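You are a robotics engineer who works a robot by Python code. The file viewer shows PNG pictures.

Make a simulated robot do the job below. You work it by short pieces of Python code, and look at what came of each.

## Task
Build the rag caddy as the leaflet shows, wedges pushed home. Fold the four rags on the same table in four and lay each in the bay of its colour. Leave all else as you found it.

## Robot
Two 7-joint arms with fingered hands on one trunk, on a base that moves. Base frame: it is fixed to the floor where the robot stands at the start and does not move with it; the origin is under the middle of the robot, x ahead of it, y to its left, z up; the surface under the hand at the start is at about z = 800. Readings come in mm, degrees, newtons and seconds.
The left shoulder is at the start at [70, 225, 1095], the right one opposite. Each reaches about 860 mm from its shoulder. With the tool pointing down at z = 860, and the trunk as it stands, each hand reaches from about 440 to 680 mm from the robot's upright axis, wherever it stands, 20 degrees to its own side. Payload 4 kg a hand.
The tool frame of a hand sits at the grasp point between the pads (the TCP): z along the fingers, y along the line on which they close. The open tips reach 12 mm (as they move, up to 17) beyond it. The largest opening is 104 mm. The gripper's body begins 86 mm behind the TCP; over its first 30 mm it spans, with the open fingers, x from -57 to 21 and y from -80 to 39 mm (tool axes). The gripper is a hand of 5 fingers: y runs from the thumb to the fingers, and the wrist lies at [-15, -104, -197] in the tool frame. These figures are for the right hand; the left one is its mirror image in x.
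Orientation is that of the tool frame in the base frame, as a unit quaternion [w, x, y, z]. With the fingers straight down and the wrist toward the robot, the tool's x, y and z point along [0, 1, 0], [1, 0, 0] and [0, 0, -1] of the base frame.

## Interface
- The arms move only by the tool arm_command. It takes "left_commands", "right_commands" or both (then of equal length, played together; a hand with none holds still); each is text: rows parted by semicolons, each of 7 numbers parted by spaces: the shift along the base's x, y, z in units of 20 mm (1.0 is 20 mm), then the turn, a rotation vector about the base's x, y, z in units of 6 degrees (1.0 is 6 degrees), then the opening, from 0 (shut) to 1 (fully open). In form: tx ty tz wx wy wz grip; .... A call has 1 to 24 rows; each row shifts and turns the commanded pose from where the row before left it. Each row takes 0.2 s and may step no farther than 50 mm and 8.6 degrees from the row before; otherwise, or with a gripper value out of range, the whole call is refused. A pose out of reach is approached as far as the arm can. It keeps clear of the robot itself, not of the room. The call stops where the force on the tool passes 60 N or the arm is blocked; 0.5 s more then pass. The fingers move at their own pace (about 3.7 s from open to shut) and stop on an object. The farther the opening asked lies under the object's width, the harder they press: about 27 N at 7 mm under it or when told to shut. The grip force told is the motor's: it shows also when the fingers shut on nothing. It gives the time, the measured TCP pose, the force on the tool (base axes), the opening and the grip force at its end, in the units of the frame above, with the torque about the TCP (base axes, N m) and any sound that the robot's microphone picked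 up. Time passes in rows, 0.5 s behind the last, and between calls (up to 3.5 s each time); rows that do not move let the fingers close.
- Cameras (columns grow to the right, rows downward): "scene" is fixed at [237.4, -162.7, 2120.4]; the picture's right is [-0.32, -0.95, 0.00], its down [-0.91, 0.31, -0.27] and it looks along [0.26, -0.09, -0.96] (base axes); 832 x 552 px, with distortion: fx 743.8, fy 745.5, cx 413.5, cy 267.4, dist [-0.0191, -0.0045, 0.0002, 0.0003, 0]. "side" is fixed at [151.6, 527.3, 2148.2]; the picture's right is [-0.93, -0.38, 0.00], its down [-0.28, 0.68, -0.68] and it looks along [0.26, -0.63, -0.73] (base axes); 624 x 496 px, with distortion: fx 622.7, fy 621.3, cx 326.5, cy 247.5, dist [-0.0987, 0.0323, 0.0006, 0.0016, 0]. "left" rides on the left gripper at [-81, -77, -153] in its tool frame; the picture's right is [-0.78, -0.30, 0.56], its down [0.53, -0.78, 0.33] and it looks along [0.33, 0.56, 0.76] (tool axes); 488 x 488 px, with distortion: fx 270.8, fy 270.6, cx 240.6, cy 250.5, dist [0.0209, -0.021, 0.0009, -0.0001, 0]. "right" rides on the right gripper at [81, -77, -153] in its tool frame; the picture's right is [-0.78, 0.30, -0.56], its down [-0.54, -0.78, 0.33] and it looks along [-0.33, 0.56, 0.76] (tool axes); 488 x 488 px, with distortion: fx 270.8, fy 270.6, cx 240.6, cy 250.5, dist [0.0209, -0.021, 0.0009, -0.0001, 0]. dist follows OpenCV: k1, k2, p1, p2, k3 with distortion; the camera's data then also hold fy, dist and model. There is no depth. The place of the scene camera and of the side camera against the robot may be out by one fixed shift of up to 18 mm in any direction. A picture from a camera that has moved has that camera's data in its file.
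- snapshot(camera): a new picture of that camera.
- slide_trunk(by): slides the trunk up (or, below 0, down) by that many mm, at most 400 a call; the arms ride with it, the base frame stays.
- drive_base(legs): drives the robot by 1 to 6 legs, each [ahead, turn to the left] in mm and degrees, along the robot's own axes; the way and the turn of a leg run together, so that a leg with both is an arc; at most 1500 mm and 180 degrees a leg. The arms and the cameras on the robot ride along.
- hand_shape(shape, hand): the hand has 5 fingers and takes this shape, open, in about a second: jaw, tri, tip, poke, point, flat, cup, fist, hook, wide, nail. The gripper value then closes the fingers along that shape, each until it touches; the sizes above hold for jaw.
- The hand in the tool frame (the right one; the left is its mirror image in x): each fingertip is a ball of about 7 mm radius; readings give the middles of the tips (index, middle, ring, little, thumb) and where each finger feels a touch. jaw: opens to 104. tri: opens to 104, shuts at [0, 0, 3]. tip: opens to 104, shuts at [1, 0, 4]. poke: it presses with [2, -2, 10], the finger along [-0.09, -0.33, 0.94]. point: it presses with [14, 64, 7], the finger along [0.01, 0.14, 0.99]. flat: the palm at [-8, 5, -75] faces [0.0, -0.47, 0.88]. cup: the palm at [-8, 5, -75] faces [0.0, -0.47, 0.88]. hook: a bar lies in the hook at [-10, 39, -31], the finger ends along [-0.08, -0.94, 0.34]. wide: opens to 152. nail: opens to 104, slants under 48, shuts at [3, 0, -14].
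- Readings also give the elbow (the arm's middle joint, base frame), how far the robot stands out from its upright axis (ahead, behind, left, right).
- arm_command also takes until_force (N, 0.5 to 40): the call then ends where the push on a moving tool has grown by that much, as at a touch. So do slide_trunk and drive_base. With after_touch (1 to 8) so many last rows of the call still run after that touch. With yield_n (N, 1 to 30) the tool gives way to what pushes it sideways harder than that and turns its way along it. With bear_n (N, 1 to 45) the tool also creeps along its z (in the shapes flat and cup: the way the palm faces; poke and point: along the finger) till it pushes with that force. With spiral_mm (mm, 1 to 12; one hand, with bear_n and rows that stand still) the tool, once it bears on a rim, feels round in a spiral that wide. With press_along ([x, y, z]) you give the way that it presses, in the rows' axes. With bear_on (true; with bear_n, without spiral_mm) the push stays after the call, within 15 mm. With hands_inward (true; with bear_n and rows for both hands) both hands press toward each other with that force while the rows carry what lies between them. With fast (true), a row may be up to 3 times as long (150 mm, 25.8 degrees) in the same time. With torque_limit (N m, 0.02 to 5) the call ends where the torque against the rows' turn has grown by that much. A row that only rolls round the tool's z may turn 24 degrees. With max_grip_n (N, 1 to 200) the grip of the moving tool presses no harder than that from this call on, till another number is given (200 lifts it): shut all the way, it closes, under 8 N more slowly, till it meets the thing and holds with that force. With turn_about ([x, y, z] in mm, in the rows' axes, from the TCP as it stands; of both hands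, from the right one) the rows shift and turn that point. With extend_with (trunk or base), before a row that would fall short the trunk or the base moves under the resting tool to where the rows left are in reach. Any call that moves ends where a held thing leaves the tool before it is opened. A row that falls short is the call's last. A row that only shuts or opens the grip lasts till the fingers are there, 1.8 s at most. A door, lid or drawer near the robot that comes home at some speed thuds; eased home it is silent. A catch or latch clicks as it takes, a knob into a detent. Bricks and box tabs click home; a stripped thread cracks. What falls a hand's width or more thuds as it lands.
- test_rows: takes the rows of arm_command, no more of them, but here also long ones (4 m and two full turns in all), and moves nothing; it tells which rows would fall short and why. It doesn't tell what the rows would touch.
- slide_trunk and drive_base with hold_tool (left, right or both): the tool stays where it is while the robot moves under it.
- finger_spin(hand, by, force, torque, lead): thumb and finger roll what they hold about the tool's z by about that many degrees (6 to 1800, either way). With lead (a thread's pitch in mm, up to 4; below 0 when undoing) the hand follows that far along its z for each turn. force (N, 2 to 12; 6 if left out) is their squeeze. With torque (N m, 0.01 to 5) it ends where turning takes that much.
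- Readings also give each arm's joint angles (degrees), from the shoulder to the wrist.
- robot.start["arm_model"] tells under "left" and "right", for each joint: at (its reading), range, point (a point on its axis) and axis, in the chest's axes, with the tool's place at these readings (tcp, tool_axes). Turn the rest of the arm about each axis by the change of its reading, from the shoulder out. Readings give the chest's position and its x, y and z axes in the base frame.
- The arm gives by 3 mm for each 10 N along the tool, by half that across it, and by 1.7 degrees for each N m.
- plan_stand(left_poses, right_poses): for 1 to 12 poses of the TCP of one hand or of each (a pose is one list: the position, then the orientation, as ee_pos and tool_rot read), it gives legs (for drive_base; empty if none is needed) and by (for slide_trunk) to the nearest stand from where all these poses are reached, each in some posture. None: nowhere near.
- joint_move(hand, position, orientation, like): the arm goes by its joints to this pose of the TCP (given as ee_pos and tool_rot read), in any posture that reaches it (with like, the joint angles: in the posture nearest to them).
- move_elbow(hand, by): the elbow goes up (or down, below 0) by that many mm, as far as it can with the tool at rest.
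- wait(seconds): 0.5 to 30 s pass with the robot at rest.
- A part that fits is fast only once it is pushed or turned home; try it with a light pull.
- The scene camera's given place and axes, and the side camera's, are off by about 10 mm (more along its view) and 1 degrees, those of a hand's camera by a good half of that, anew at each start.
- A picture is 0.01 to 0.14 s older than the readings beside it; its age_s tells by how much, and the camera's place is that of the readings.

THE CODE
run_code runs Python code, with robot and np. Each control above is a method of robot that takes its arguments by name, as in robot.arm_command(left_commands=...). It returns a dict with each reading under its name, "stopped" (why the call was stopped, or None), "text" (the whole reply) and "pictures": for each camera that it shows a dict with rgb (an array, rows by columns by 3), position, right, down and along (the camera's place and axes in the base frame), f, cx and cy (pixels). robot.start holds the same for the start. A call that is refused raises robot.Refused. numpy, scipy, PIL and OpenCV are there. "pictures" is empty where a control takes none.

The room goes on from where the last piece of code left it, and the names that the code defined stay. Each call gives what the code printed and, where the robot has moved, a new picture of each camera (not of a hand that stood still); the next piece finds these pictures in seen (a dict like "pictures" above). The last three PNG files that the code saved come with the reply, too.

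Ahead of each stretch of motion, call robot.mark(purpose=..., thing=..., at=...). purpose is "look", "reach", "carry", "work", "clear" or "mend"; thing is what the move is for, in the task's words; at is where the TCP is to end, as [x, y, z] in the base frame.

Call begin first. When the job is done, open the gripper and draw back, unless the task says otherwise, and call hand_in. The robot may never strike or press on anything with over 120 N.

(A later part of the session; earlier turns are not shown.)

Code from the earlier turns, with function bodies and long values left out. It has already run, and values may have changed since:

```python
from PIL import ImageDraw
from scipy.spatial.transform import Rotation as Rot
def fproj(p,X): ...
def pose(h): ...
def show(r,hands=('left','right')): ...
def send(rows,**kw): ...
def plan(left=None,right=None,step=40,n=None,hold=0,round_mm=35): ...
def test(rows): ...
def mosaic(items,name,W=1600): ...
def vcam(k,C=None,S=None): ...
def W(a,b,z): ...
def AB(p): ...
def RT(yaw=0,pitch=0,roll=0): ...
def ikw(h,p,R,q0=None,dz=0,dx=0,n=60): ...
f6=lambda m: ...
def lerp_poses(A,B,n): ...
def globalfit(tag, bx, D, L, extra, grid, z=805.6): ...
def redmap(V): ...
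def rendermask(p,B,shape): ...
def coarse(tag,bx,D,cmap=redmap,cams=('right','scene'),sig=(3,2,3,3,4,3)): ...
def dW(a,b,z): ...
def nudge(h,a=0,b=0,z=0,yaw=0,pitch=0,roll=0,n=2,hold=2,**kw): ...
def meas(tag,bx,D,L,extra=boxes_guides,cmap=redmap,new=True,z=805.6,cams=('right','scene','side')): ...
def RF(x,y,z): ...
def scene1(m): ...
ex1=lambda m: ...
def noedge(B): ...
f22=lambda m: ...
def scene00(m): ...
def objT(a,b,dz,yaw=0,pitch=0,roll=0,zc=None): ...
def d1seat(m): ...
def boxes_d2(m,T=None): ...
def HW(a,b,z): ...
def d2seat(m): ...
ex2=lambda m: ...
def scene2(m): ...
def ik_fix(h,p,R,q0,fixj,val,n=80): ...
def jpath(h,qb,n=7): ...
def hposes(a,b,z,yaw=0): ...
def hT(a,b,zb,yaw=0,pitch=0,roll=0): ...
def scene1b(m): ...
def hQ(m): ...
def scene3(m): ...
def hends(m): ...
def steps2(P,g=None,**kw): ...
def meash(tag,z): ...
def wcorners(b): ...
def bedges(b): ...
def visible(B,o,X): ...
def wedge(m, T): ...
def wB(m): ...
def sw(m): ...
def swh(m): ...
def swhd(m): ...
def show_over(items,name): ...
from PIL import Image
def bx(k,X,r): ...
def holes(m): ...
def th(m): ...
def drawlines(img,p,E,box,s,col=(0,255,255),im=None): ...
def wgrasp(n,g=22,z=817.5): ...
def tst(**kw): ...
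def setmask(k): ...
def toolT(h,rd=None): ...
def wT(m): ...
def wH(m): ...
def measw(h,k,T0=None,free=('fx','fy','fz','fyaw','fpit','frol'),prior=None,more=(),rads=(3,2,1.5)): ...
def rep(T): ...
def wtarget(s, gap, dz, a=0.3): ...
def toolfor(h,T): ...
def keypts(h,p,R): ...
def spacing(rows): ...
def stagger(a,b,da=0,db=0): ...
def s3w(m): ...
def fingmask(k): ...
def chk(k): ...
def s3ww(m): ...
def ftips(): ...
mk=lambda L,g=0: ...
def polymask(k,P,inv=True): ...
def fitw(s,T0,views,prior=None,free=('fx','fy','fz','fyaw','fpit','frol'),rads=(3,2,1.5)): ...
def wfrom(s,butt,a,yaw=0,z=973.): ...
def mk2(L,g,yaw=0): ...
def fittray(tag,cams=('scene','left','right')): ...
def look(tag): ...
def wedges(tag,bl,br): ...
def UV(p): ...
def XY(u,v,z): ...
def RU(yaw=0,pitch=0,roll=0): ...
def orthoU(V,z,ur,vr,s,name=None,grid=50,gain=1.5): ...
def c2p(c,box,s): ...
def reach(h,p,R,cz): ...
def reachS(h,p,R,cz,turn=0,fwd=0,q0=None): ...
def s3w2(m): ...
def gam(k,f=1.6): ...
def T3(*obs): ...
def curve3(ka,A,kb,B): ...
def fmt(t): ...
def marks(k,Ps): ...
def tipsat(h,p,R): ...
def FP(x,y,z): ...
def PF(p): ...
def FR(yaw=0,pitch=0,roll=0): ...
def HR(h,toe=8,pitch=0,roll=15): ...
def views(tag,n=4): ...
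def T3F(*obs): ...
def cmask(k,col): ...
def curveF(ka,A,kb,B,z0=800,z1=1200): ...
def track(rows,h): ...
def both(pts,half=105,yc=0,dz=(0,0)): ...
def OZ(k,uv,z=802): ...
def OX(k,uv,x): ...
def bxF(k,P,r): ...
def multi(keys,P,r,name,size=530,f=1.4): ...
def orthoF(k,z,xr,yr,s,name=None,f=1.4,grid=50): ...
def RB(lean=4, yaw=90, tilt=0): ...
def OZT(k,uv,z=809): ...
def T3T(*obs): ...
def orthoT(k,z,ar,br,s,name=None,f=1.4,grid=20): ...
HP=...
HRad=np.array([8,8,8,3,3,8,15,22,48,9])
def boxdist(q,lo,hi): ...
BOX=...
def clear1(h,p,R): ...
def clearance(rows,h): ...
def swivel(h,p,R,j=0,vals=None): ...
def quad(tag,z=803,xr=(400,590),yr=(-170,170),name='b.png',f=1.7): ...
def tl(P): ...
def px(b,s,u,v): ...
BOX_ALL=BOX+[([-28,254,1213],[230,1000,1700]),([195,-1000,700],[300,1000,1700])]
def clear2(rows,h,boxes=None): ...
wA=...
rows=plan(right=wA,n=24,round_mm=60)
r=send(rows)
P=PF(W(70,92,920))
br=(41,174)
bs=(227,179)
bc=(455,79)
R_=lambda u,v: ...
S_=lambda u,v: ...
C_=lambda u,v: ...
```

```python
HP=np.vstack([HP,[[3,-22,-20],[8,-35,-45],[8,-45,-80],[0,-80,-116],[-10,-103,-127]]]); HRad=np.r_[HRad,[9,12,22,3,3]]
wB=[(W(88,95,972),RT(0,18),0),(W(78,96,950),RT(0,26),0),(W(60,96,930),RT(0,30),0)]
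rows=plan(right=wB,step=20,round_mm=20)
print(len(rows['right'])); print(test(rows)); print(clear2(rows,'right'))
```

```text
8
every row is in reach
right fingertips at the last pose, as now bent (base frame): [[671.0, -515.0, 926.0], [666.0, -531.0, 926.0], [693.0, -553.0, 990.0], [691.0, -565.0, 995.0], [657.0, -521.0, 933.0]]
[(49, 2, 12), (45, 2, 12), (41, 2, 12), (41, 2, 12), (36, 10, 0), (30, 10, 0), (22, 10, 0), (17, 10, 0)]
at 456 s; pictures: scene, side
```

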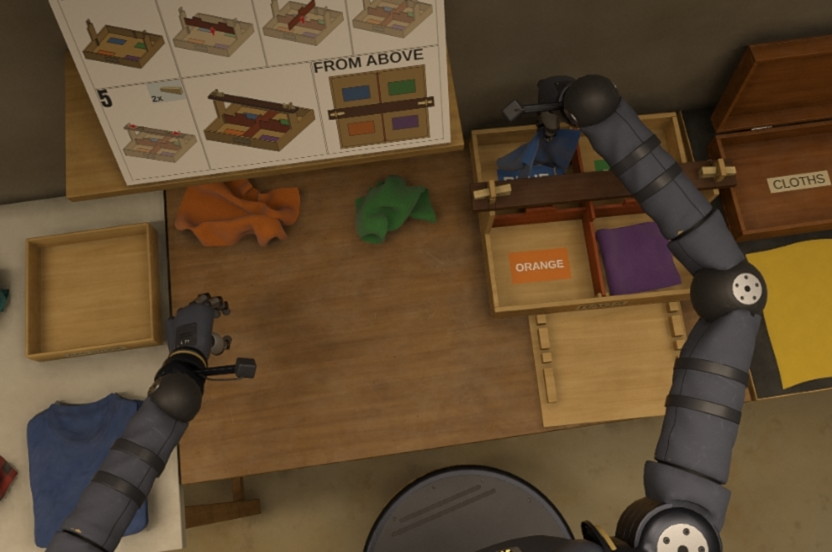

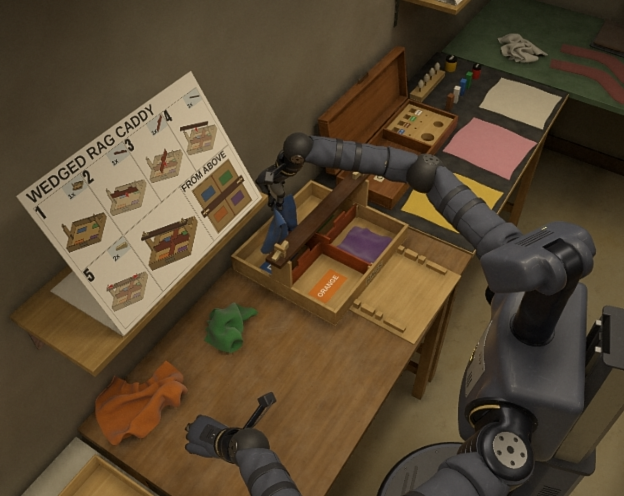

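```python
r=send(rows); show(r,['right']); print(AB(pose('right')[0]))
views('s133',2); views('s133',6)
P=PF(W(60,92,870))
multi(['s133_right','s133_side','s133_scene'],P,150,'a.png',size=530,f=2.0)
Image.fromarray(gam('s133_right',2.0)).resize((976,976),Image.LANCZOS).save('c.png')
```

```text
t 457.7 stopped: None
  right [670.1, -522.4, 930.7] ypr [-12.6  29.9  -0.1] F [-1.6, -3.9, -2.9] M [0.82, -0.16, 0.1] w 0.0 gf 27.1 q [ 89.  33. -85.  38.  83. -85.  22.] el [365.0, -569.0, 1146.0]
  > right joints allow a turn about the tool's z of: [40.0, -30.0]
[ 60.2  95.9 930.7]
s133_right (61, 120, 396, 456) 1.58
s133_side (231, 194, 338, 301) 4.95
s133_scene (454, 98, 615, 259) 3.29
at 458 s; pictures: scene, right, side, a.png, c.png
```

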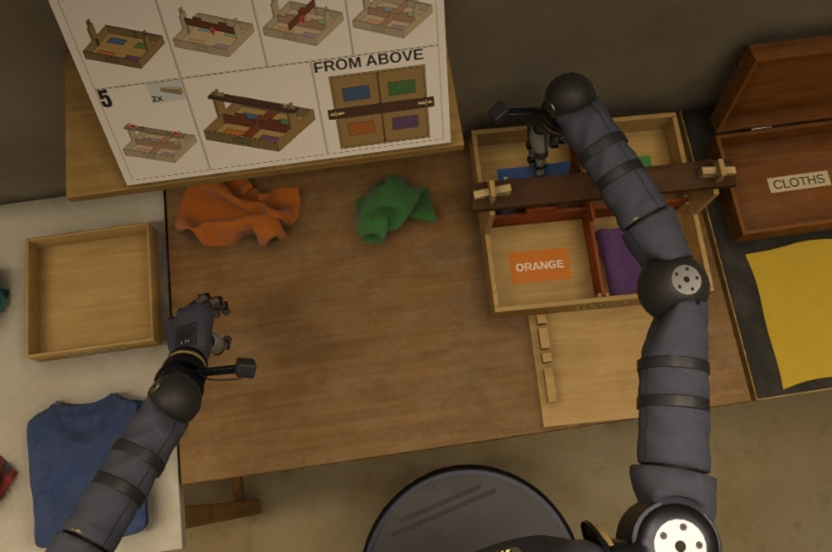

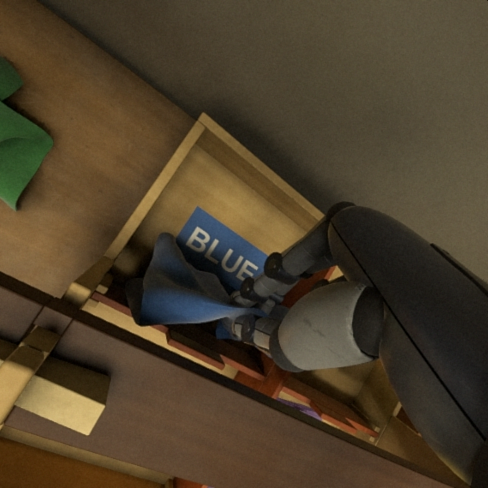

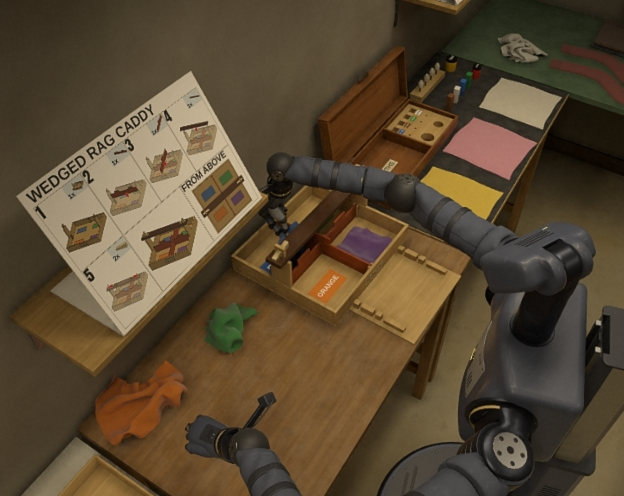

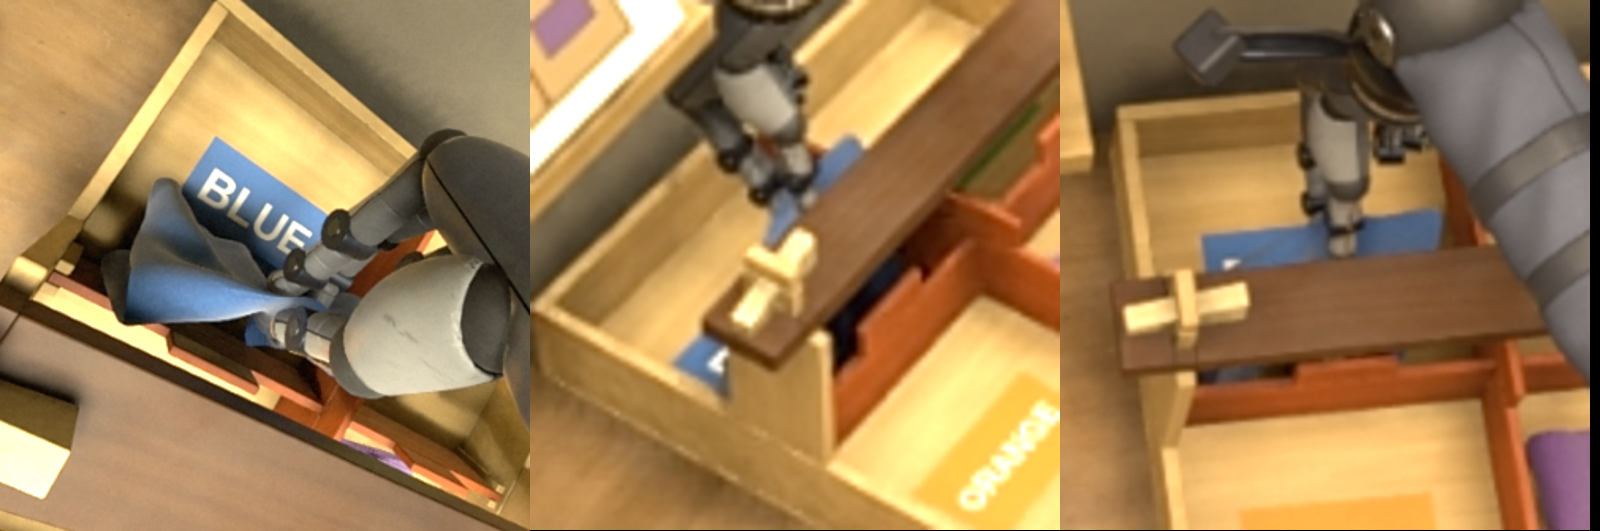

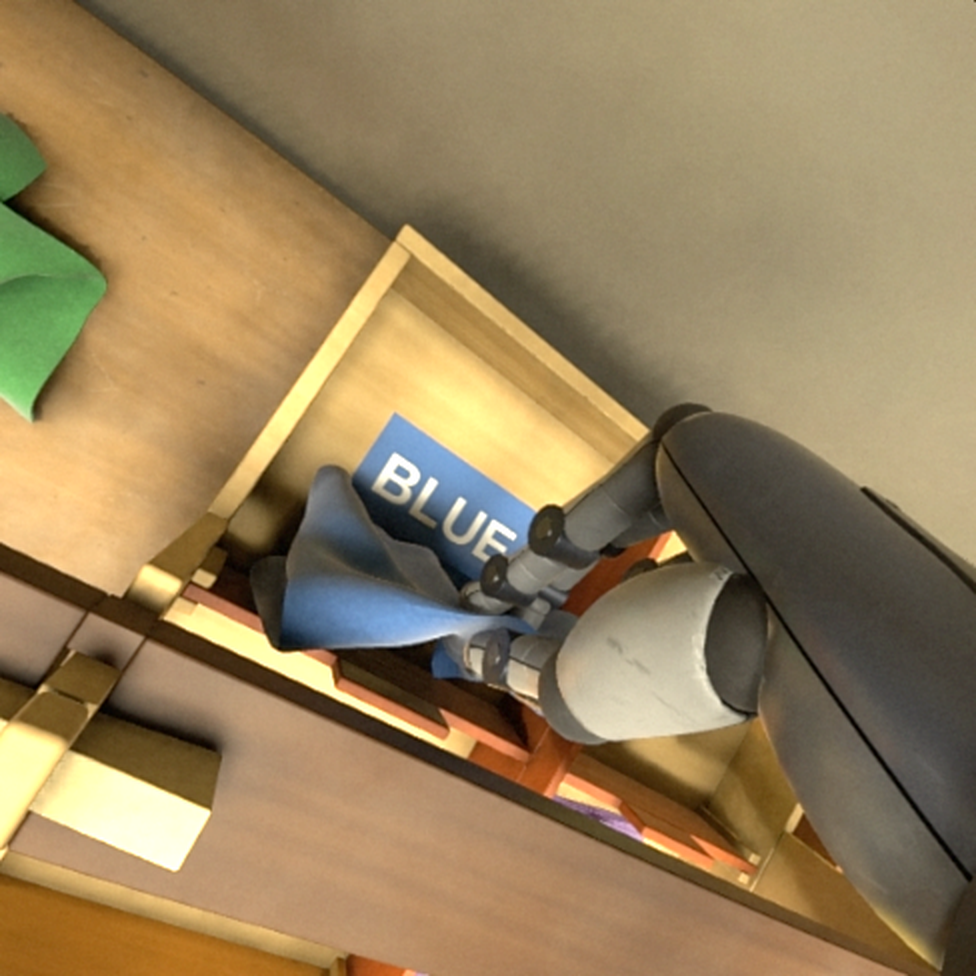

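```python
for uv in [(162,233.5),(176,238),(215,274),(126.5,282),(218,336)]:
    print(uv,[np.round(OZT('s133_right',uv,z)) for z in (808,820,840)])
```

```text
(162, 233.5) [array([ 70., 161., 808.]), array([ 70., 162., 820.]), array([ 70., 163., 840.])]
(176, 238) [array([ 73., 147., 808.]), array([ 73., 148., 820.]), array([ 73., 151., 840.])]
(215, 274) [array([ 63.,  90., 808.]), array([ 63.,  94., 820.]), array([ 63., 100., 840.])]
(126.5, 282) [array([ 11., 163., 808.]), array([ 13., 164., 820.]), array([ 17., 166., 840.])]
(218, 336) [array([  5.,  48., 808.]), array([  8.,  53., 820.]), array([ 12.,  63., 840.])]
at 458 s; pictures: none, as the robot has not moved
```

```python
wC=[(W(100,96,920),RT(0,17),0),(W(104,96,890),RT(0,14),0)]
rows=plan(right=wC,step=16,round_mm=14)
print(len(rows['right'])); print(test(rows)); print(clear2(rows,'right'))
r=send(rows); show(r,['right']); print(AB(pose('right')[0]))
views('s134',6)
P=PF(W(70,92,850))
multi(['s134_right','s134_side','s134_scene'],P,130,'a.png',size=530,f=2.0)
orthoT('s134_right',808,(-20,190),(-10,210),4,name='c.png')
```

```text
8
every row is in reach
right fingertips at the last pose, as now bent (base frame): [[714.0, -524.0, 886.0], [712.0, -541.0, 885.0], [719.0, -559.0, 955.0], [716.0, -571.0, 960.0], [699.0, -530.0, 889.0]]
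[(22, 10, 0), (26, 11, 0), (31, 11, 0), (36, 2, 12), (31, 2, 12), (29, 2, 12), (25, 6, 0), (21, 6, 0)]
t 460.0 stopped: None
  right [713.0, -532.1, 890.5] ypr [-12.4  13.8  -0.1] F [-0.7, -1.9, -0.5] M [0.36, -0.07, 0.16] w 0.0 gf 26.7 q [ 84.  38. -85.  48.  74. -67.  29.] el [352.0, -593.0, 1122.0]
  > right joints allow a turn about the tool's z of: [50.0, -40.0]
[104.2  95.7 890.5]
s134_right (49, 187, 370, 507) 1.65
s134_side (236, 205, 328, 296) 5.76
s134_scene (463, 109, 600, 247) 3.87
at 460 s; pictures: scene, right, side, a.png, c.png
```

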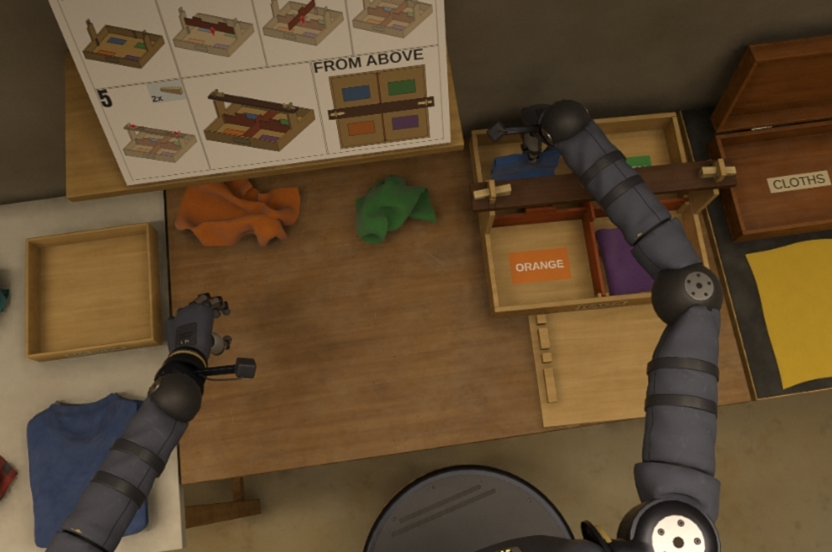

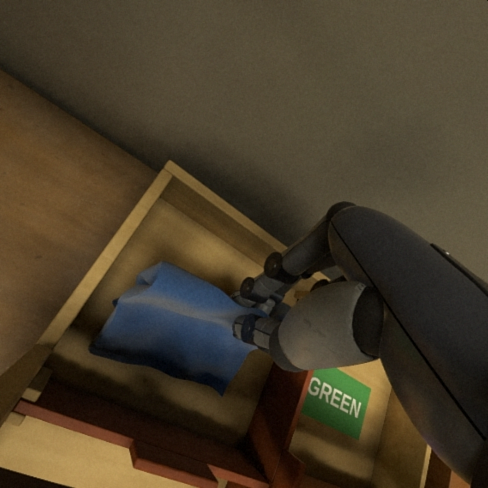

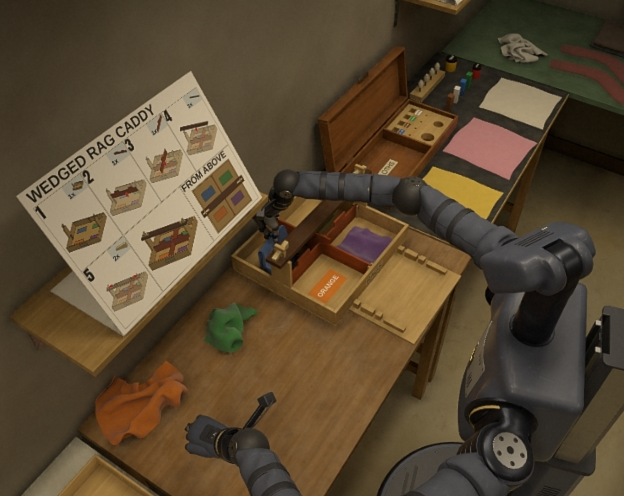

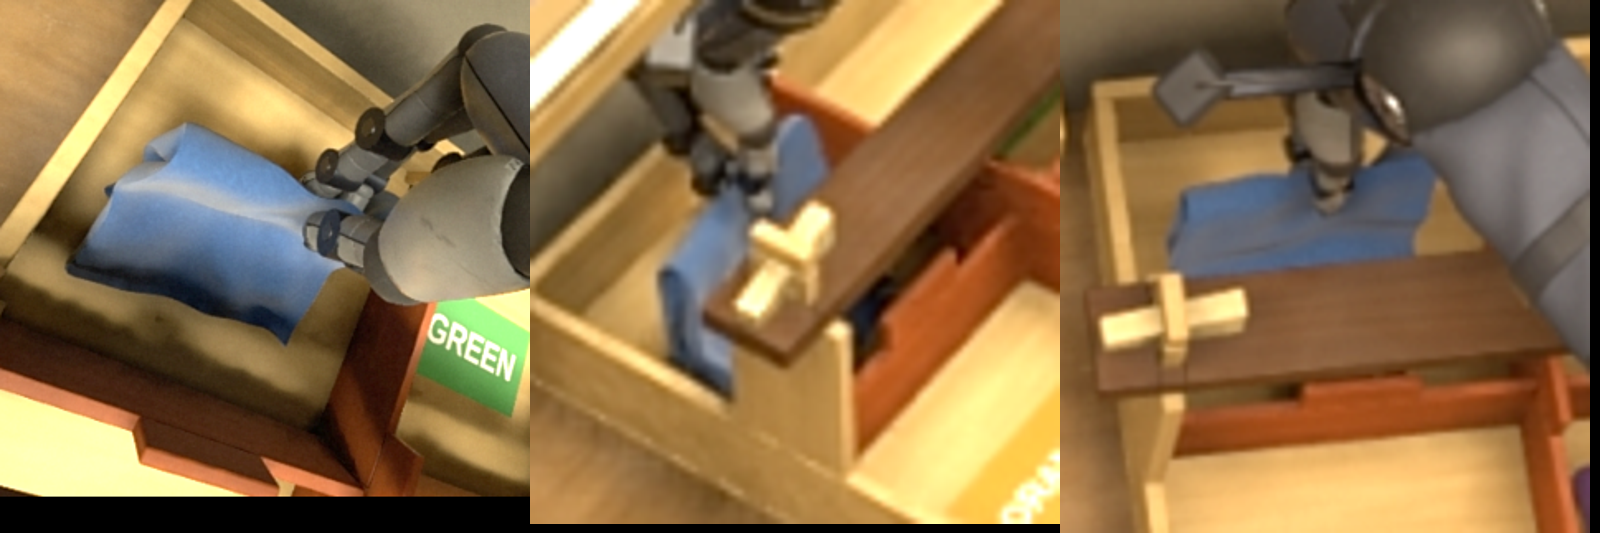

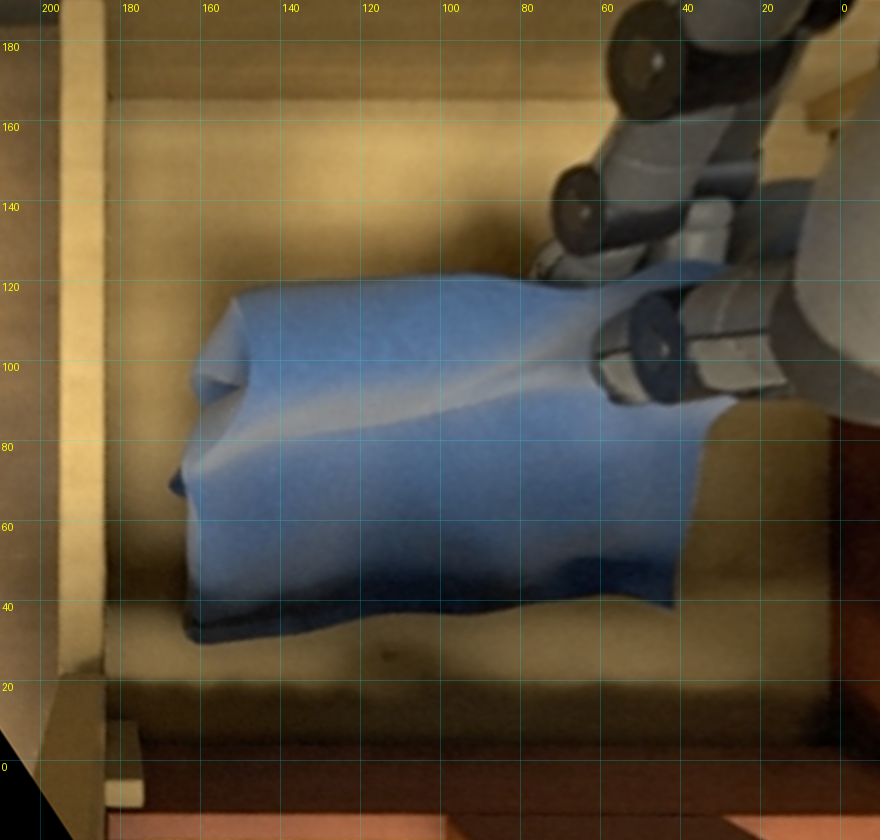

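```python
views('s134',10)
mosaic([(gam('s134_right',2.2),(70,240,230,400),5),(gam('s134_side',2.2),(245,222,305,282),13.3)],'a.png')
```

```text
at 460 s; pictures: a.png
```

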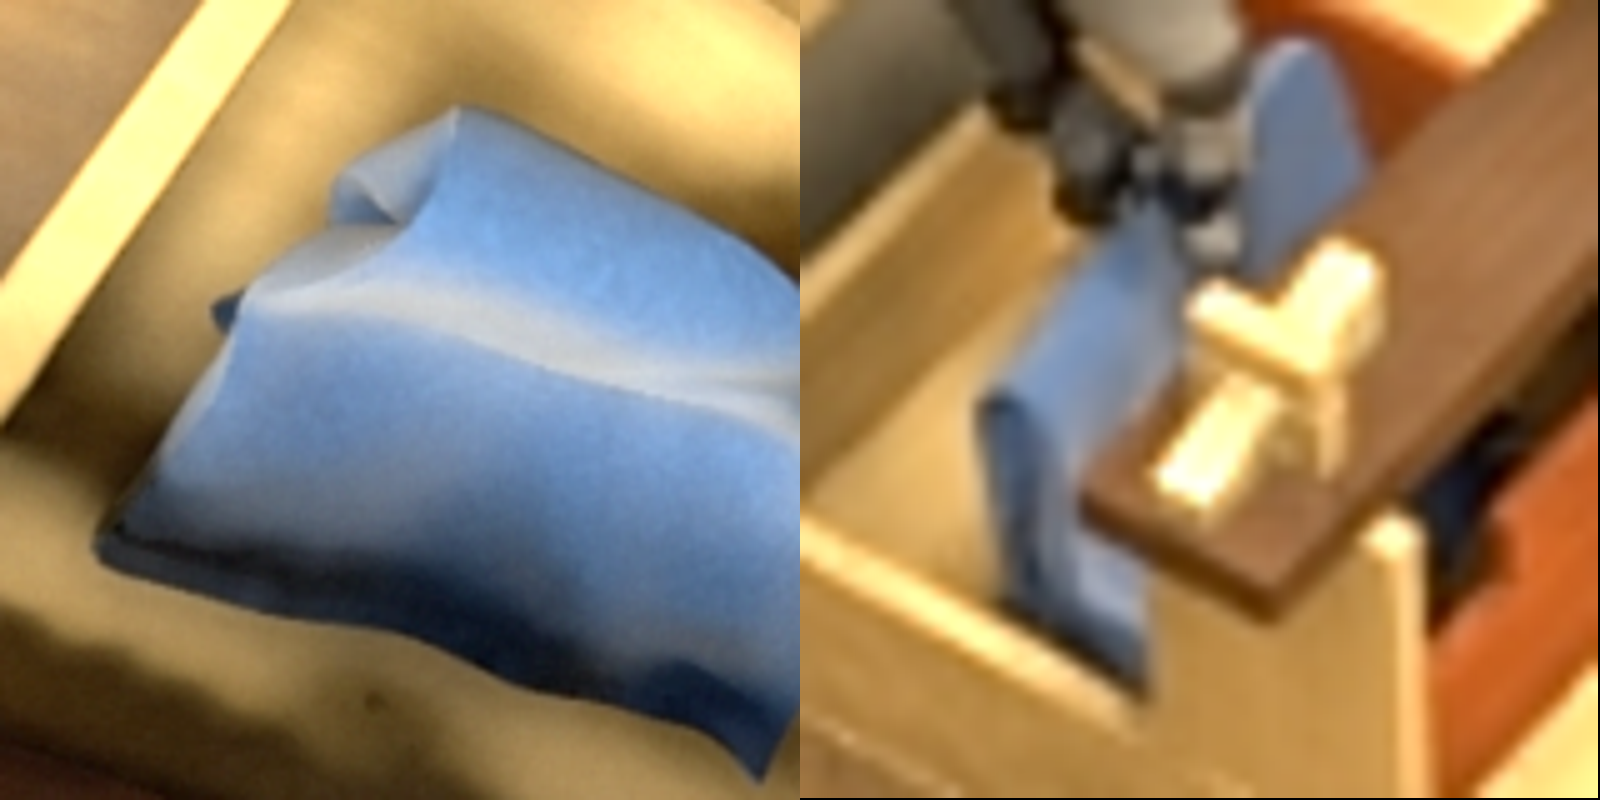

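```python
wD=[(W(85,95,893),RT(0,25),0),(W(64,95,893),RT(0,32),0)]
rows=plan(right=wD,step=18,round_mm=14)
print(len(rows['right'])); print(test(rows)); print(clear2(rows,'right'))
r=send(rows); show(r,['right']); print(AB(pose('right')[0]))
views('s135',8)
P=PF(W(60,92,850))
multi(['s135_right','s135_side','s135_scene'],P,130,'a.png',size=530,f=2.2)
orthoT('s135_right',808,(-20,190),(-10,210),4,name='c.png')
```

```text
7
every row is in reach
right fingertips at the last pose, as now bent (base frame): [[674.0, -516.0, 889.0], [670.0, -533.0, 887.0], [699.0, -555.0, 950.0], [697.0, -567.0, 956.0], [660.0, -522.0, 896.0]]
[(22, 6, 0), (24, 6, 0), (26, 6, 0), (27, 6, 0), (25, 6, 0), (24, 6, 0), (23, 6, 0)]
t 462.4 stopped: None
  right [673.5, -524.8, 892.8] ypr [-12.3  32.    0.2] F [-0.5, -2.6, -1.1] M [0.53, 0.03, -0.01] w 0.0 gf 27.4 q [ 85.  28. -82.  28.  82. -84.  16.] el [375.1, -544.0, 1127.0]
  > right joints allow a turn about the tool's z of: [30.0, -20.0]
[ 64.1  94.3 892.8]
s135_right (76, 139, 388, 451) 1.7
s135_side (239, 206, 331, 298) 5.76
s135_scene (464, 114, 601, 252) 3.87
at 462 s; pictures: scene, right, side, a.png, c.png
```

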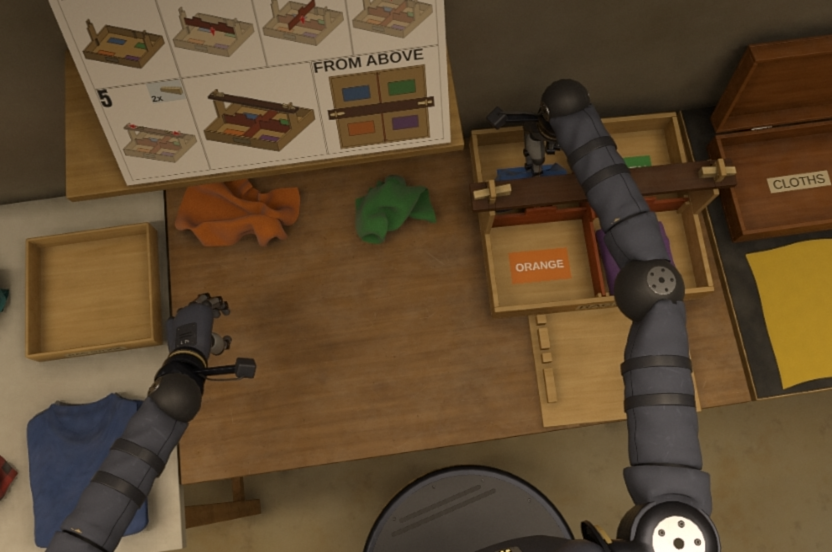

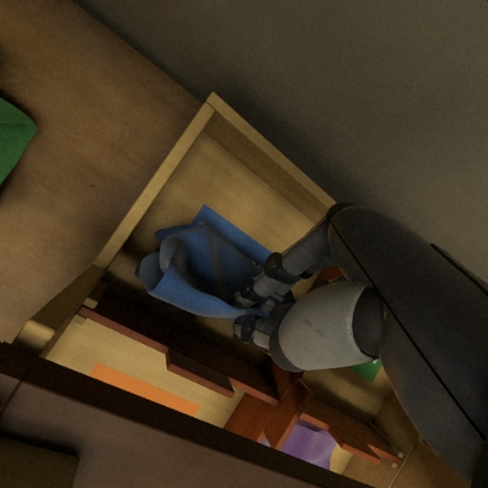

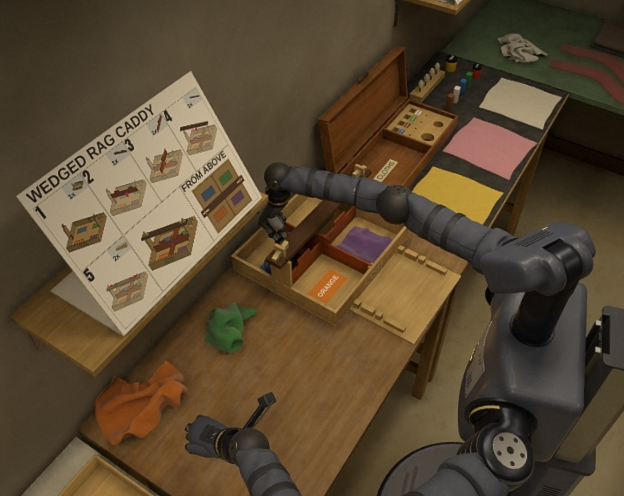

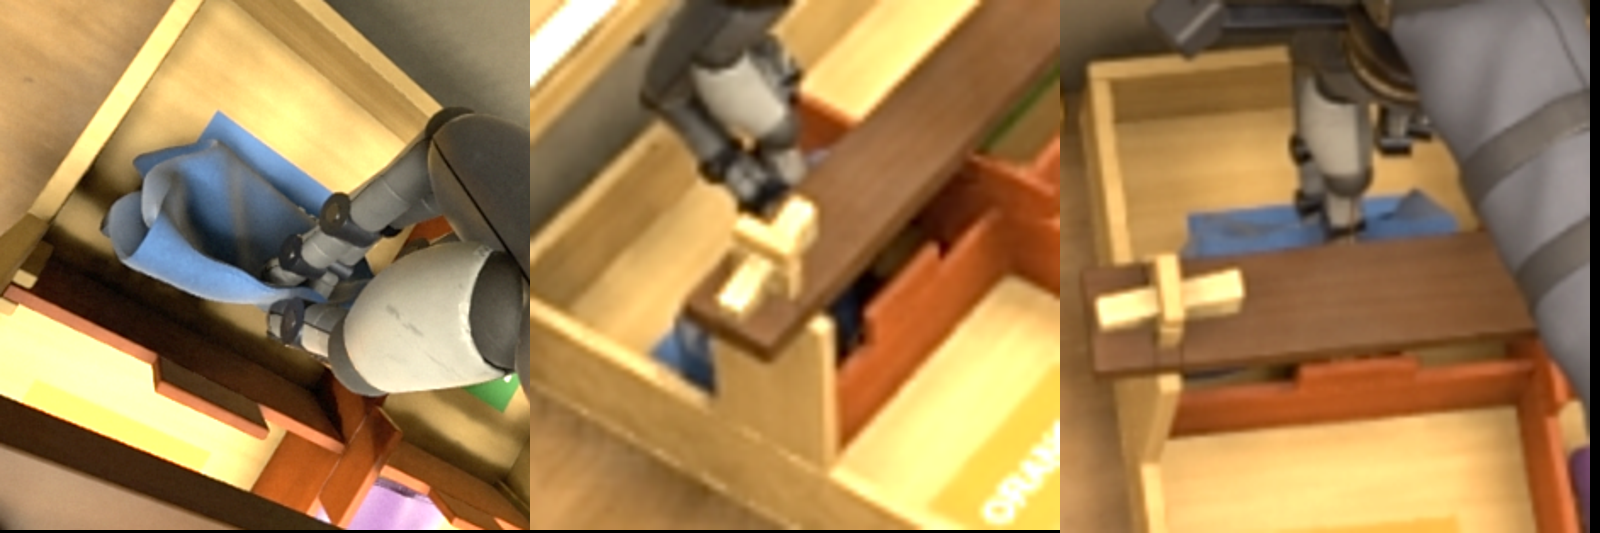

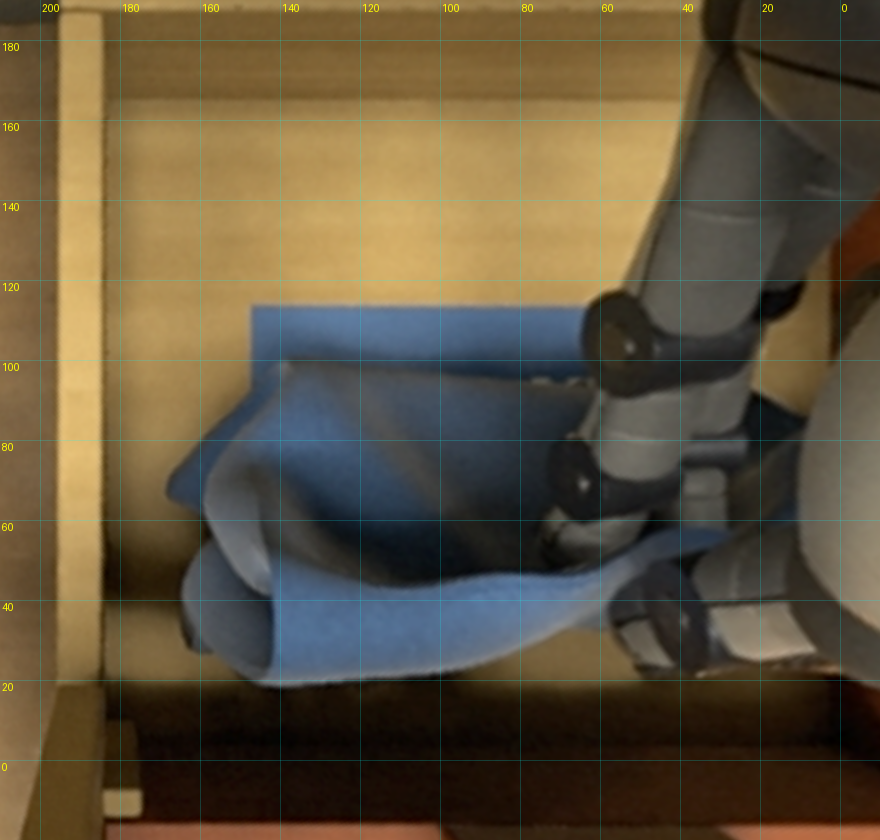

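```python
import cv2
def orthoTool(k,p,R,x,yr,zr,s,f=1.8,grid=20):
    c=vcam(k); ys=np.arange(yr[0],yr[1],1/s); zs=np.arange(zr[0],zr[1],1/s)
    Y,Z=np.meshgrid(ys,zs); P=np.c_[np.full(Y.size,x),Y.ravel(),Z.ravel()]@R.T+p
    uv=fproj(c,P).astype(np.float32)
    im=cv2.remap(gam(k,f),uv[:,0].reshape(Y.shape),uv[:,1].reshape(Y.shape),cv2.INTER_CUBIC)
    I=Image.fromarray(im); d=ImageDraw.Draw(I,'RGBA')
    for y in range(int(np.ceil(yr[0]/grid))*grid,yr[1],grid): d.line([((y-yr[0])*s,0),((y-yr[0])*s,I.height)],fill=(0,255,255,70)); d.text(((y-yr[0])*s+2,2),str(y),fill=(255,255,0))
    for z in range(int(np.ceil(zr[0]/grid))*grid,zr[1],grid): d.line([(0,(z-zr[0])*s),(I.width,(z-zr[0])*s)],fill=(0,255,255,70)); d.text((2,(z-zr[0])*s+1),str(z),fill=(255,255,0))
    return np.array(I)
pl,Rl=pose('left')
print(Rl.T@(vcam('s131_right')['position']-pl))
a=orthoTool('s131_right',pl,Rl,8,(-170,90),(-250,30),3)
pr,Rr=pose('right')
print(Rr.T@(vcam('s135_side')['position']-pr))
b=orthoTool('s135_side',pr,Rr,-8,(-170,90),(-250,30),3)
Image.fromarray(np.hstack([a,b])).save('a.png')
```

```text
[-360.   -35.  -129.8]
[  922.2 -1289.5  -667.7]
at 462 s; pictures: a.png
```

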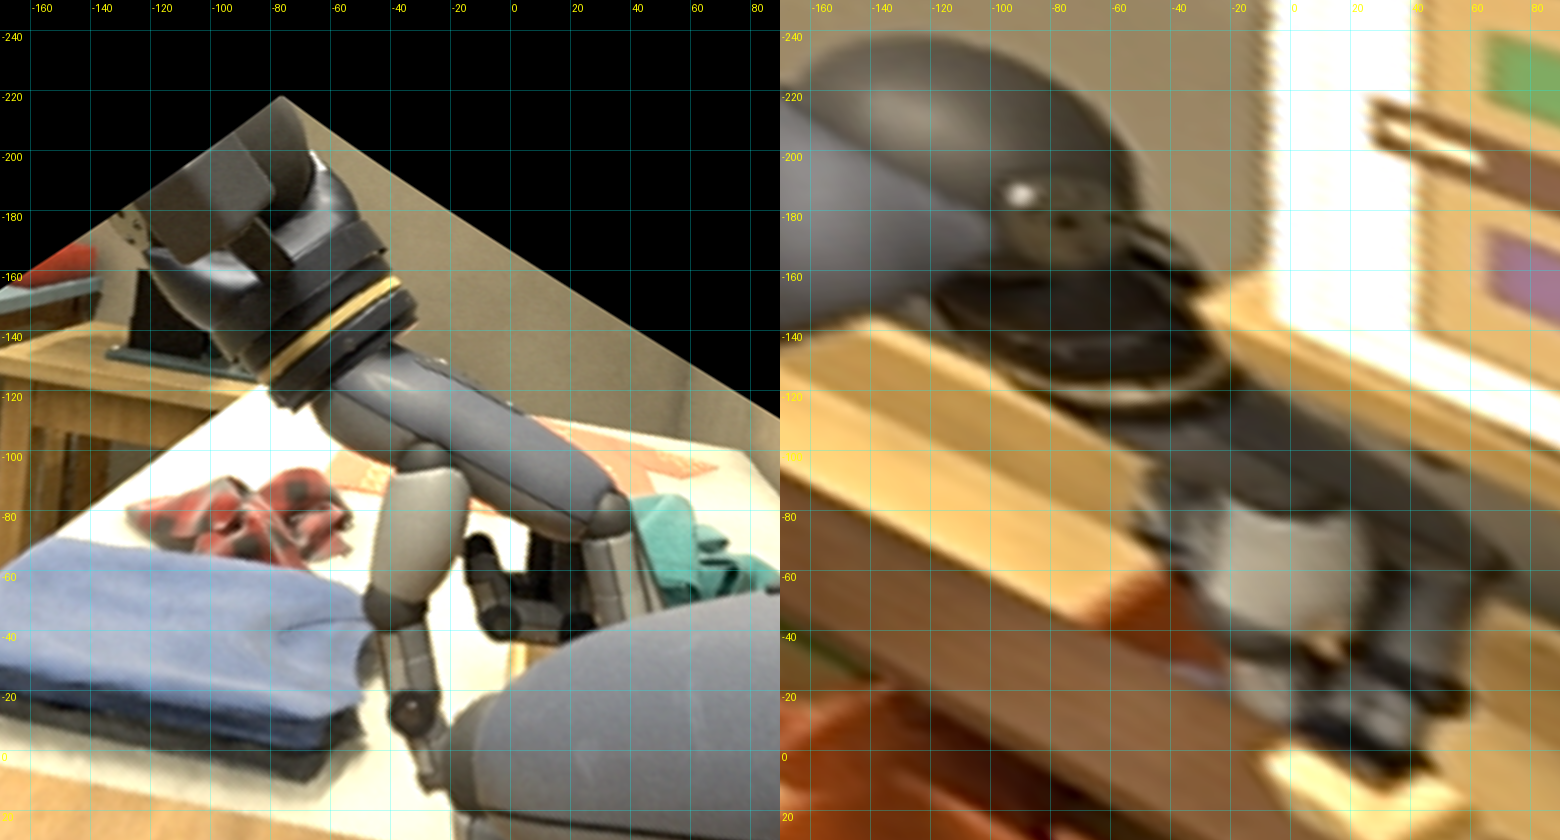

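```python
prof_=[(-21,5),(-32,-12),(-42,-50),(-43,-80),(-65,-110),(-80,-114),(-93,-135),(-110,-150),(-122,-165),(9,5),(24,-12),(46,-35),(41,-82),(0,-116)]
HP=np.array([[0,y,z] for y,z in prof_]+[[-50,38,-80],[-58,0,-100],[-58,-50,-120],[-40,25,-36],[81,-77,-153],[-15,-104,-197],[0,0,4]],float)
HRad=np.array([0]*len(prof_)+[3,3,3,7,22,45,7])
BOX_ALL=BOX+[([-28,254,1213],[230,1000,1700]),([190,-1000,700],[300,1000,1700])]
wE=[(W(105,95,901),RT(0,13),0),(W(135,95,903),RT(0,-4),0),(W(136,95,880),RT(0,-6),0)]
rows=plan(right=wE,step=24,round_mm=20)
print(len(rows['right'])); print(test(rows)); print(clear2(rows,'right'))
for dz in (0,-60,-120):
  for P_,R_ in [(W(88,95,818),RT(0,20)),(W(52,95,818),RT(0,32))]:
    q,e,a_,mg,el=ikw('right',P_,R_,dz=dz); print(dz,np.round(q),round(e,1),round(a_,1),np.round(AB(el)))
```

```text
11
every row is in reach
right fingertips at the last pose, as now bent (base frame): [[747.0, -532.0, 876.0], [744.0, -548.0, 875.0], [728.0, -561.0, 945.0], [723.0, -572.0, 950.0], [731.0, -537.0, 875.0]]
[(33, 2, 0), (37, 2, 0), (34, 12, 12), (30, 12, 12), (26, 12, 12), (24, 12, 12), (21, 11, 12), (17, 11, 12), (12, 11, 12), (11, 11, 12), (11, 11, 12)]
0 [ 75.  33. -78.  38.  73. -67.  24.] 0.0 0.0 [-235.  -16. 1082.]
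0 [ 77.  29. -80.  31.  79. -77.  18.] 0.0 0.0 [-230.    5. 1087.]
-60 [ 81.  35. -80.  43.  74. -73.  25.] 0.0 0.0 [-233.  -29. 1052.]
-60 [ 83.  32. -84.  37.  83. -82.  21.] 0.0 0.0 [-228.  -12. 1059.]
-120 [ 88.  36. -82.  45.  77. -78.  25.] 0.0 0.0 [-232.  -32. 1024.]
-120 [ 90.  33. -88.  38.  86. -87.  22.] 0.0 0.0 [-227.  -16. 1033.]
at 462 s; pictures: scene, side
```

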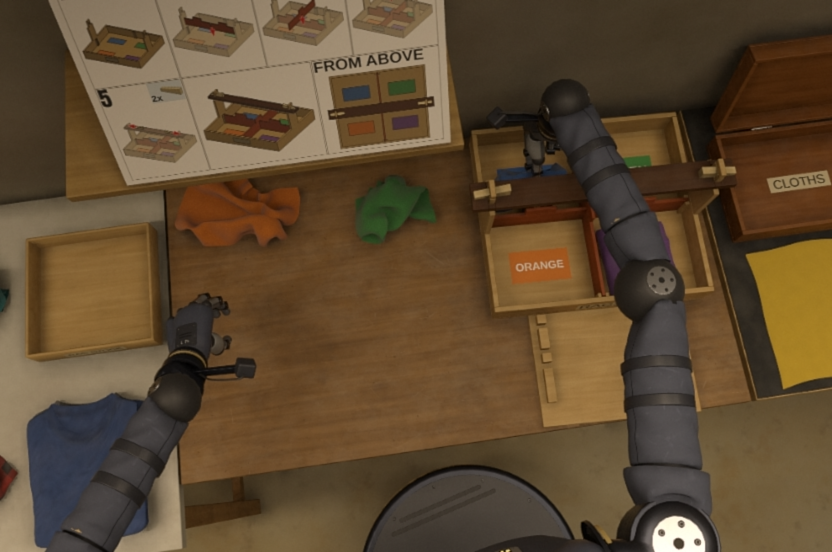

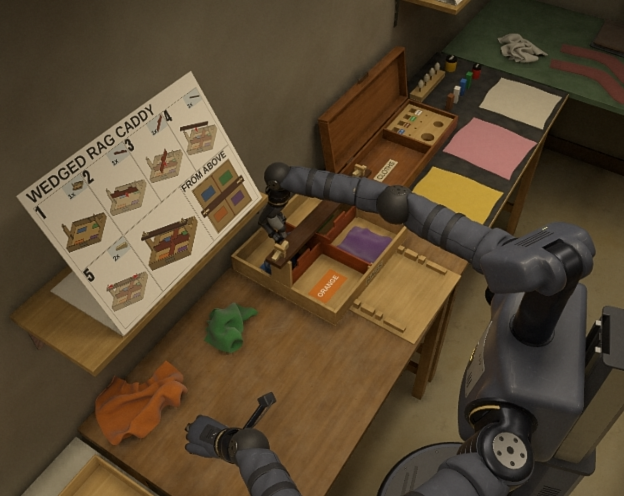

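```python
r=send(rows); show(r,['right']); print(AB(pose('right')[0]))
views('s136',8)
P=PF(W(90,92,850))
multi(['s136_right','s136_side','s136_scene'],P,130,'a.png',size=530,f=2.0)
orthoT('s136_right',808,(-20,190),(-10,210),4,name='c.png')
```

```text
t 465.1 stopped: None
  right [743.8, -539.6, 879.7] ypr [-12.2  -5.9  -0.2] F [-2.9, -2.5, -0.7] M [0.41, -0.32, 0.25] w 0.0 gf 27.5 q [ 80.  44. -89.  62.  55. -49.  48.] el [328.0, -626.0, 1109.0]
  > right joints allow a turn about the tool's z of: [70.0, -60.0]
[135.9  95.  879.7]
s136_right (31, 202, 391, 563) 1.47
s136_side (231, 202, 322, 293) 5.82
s136_scene (462, 100, 598, 236) 3.9
at 465 s; pictures: scene, right, side, a.png, c.png
```

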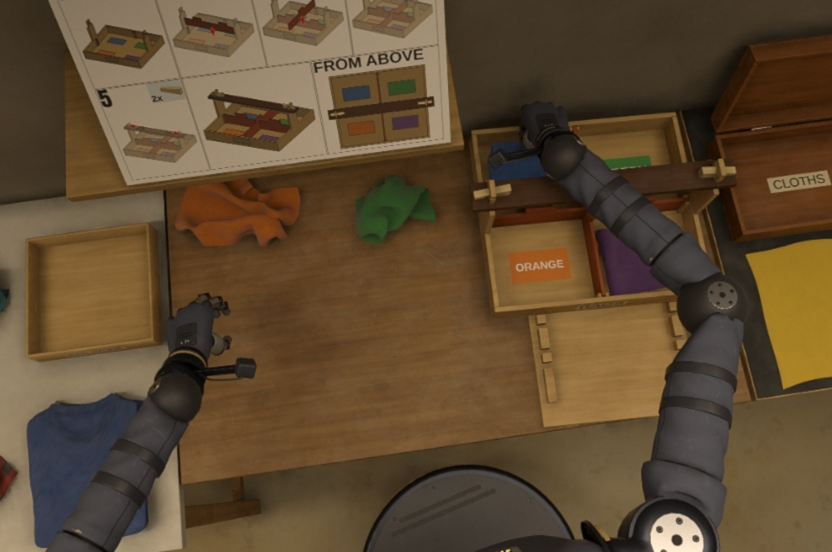

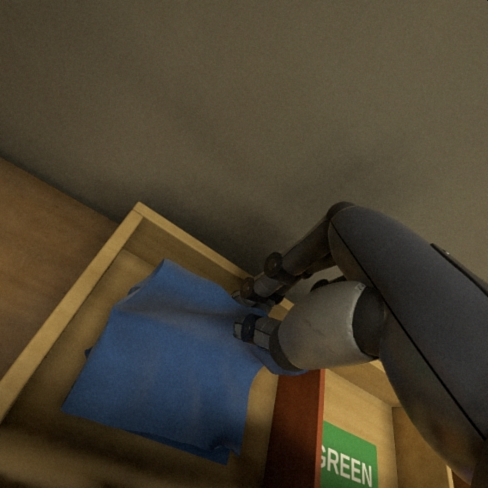

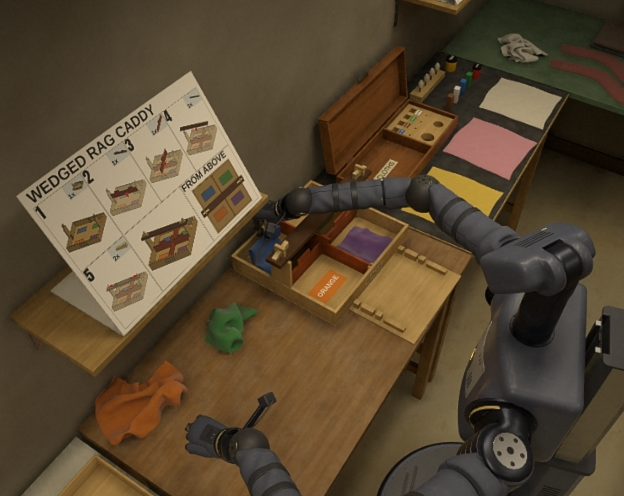

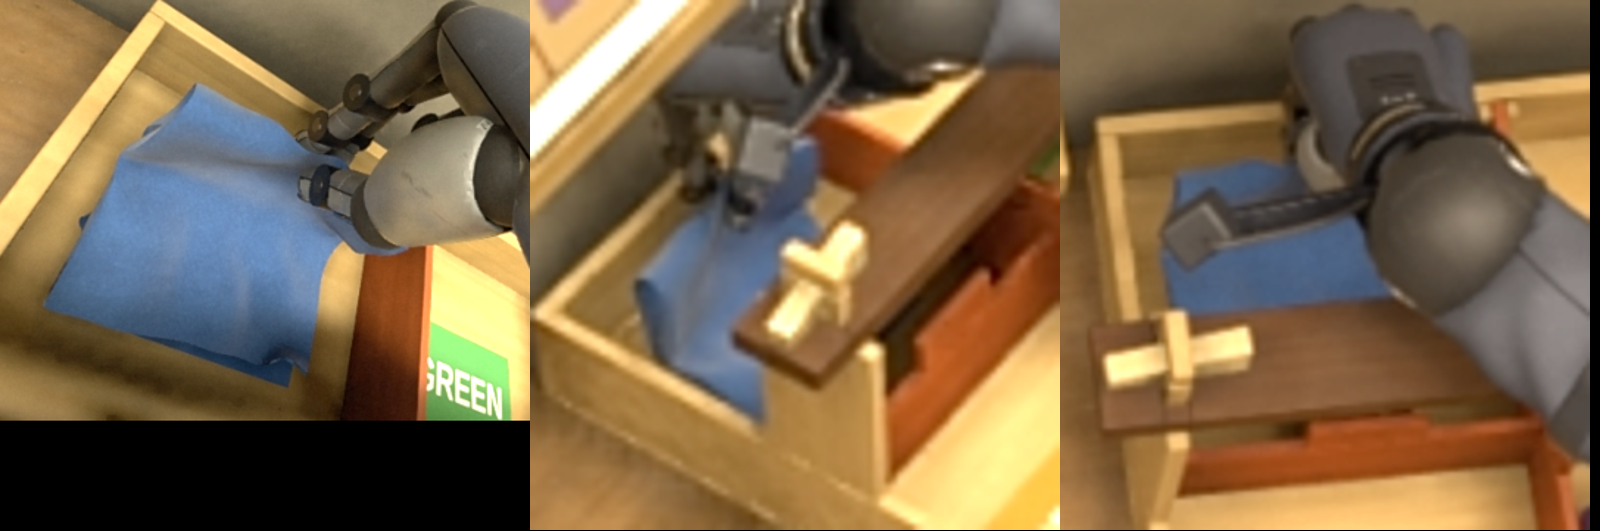

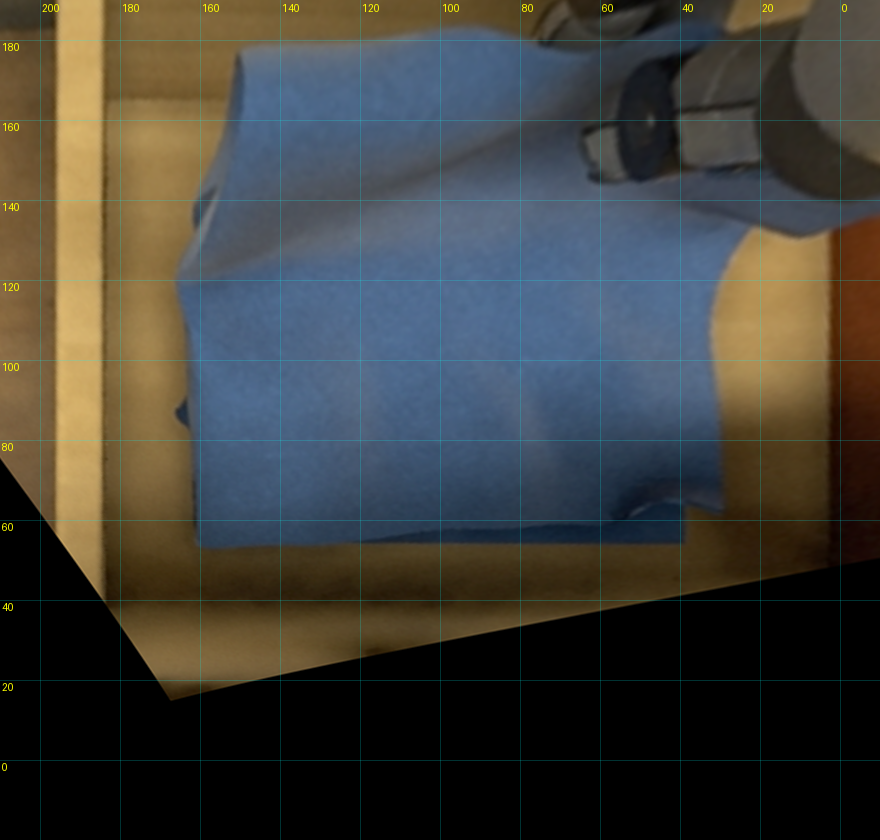

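```python
wF=[(W(118,95,925),RT(0,4),0),(W(92,95,950),RT(0,16),0),(W(66,95,946),RT(0,30),0)]
rows=plan(right=wF,step=22,round_mm=24)
print(len(rows['right'])); print(test(rows)); print(clear2(rows,'right'))
robot.mark(purpose="mend",thing="blue rag",at=[float(x) for x in np.round(wF[-1][0])])
r=send(rows); show(r,['right']); print(AB(pose('right')[0]))
views('s137',2);views('s137',8)
P=PF(W(60,92,870))
multi(['s137_right','s137_side','s137_scene'],P,130,'a.png',size=530,f=2.0)
orthoT('s137_right',822,(-20,190),(-10,210),4,name='c.png')
```

```text
11
every row is in reach
right fingertips at the last pose, as now bent (base frame): [[676.0, -516.0, 942.0], [673.0, -533.0, 941.0], [699.0, -555.0, 1005.0], [697.0, -567.0, 1011.0], [663.0, -522.0, 949.0]]
[(14, 11, 12), (18, 11, 12), (23, 11, 12), (27, 12, 12), (31, 12, 12), (34, 12, 12), (37, 1, 0), (32, 1, 0), (26, 1, 0), (22, 1, 0), (20, 1, 0)]
t 467.8 stopped: None
  right [675.7, -523.5, 946.2] ypr [-12.8  30.   -0.1] F [-2.8, -1.4, -1.7] M [0.29, -0.49, 0.05] w 0.0 gf 27.2 q [ 91.  31. -85.  34.  84. -87.  20.] el [370.0, -558.0, 1153.0]
  > right joints allow a turn about the tool's z of: [30.0, -30.0]
[ 65.9  96.1 946.2]
s137_right (83, 152, 357, 427) 1.93
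s137_side (238, 201, 331, 294) 5.7
s137_scene (464, 109, 604, 249) 3.79
at 468 s; pictures: scene, right, side, a.png, c.png
```

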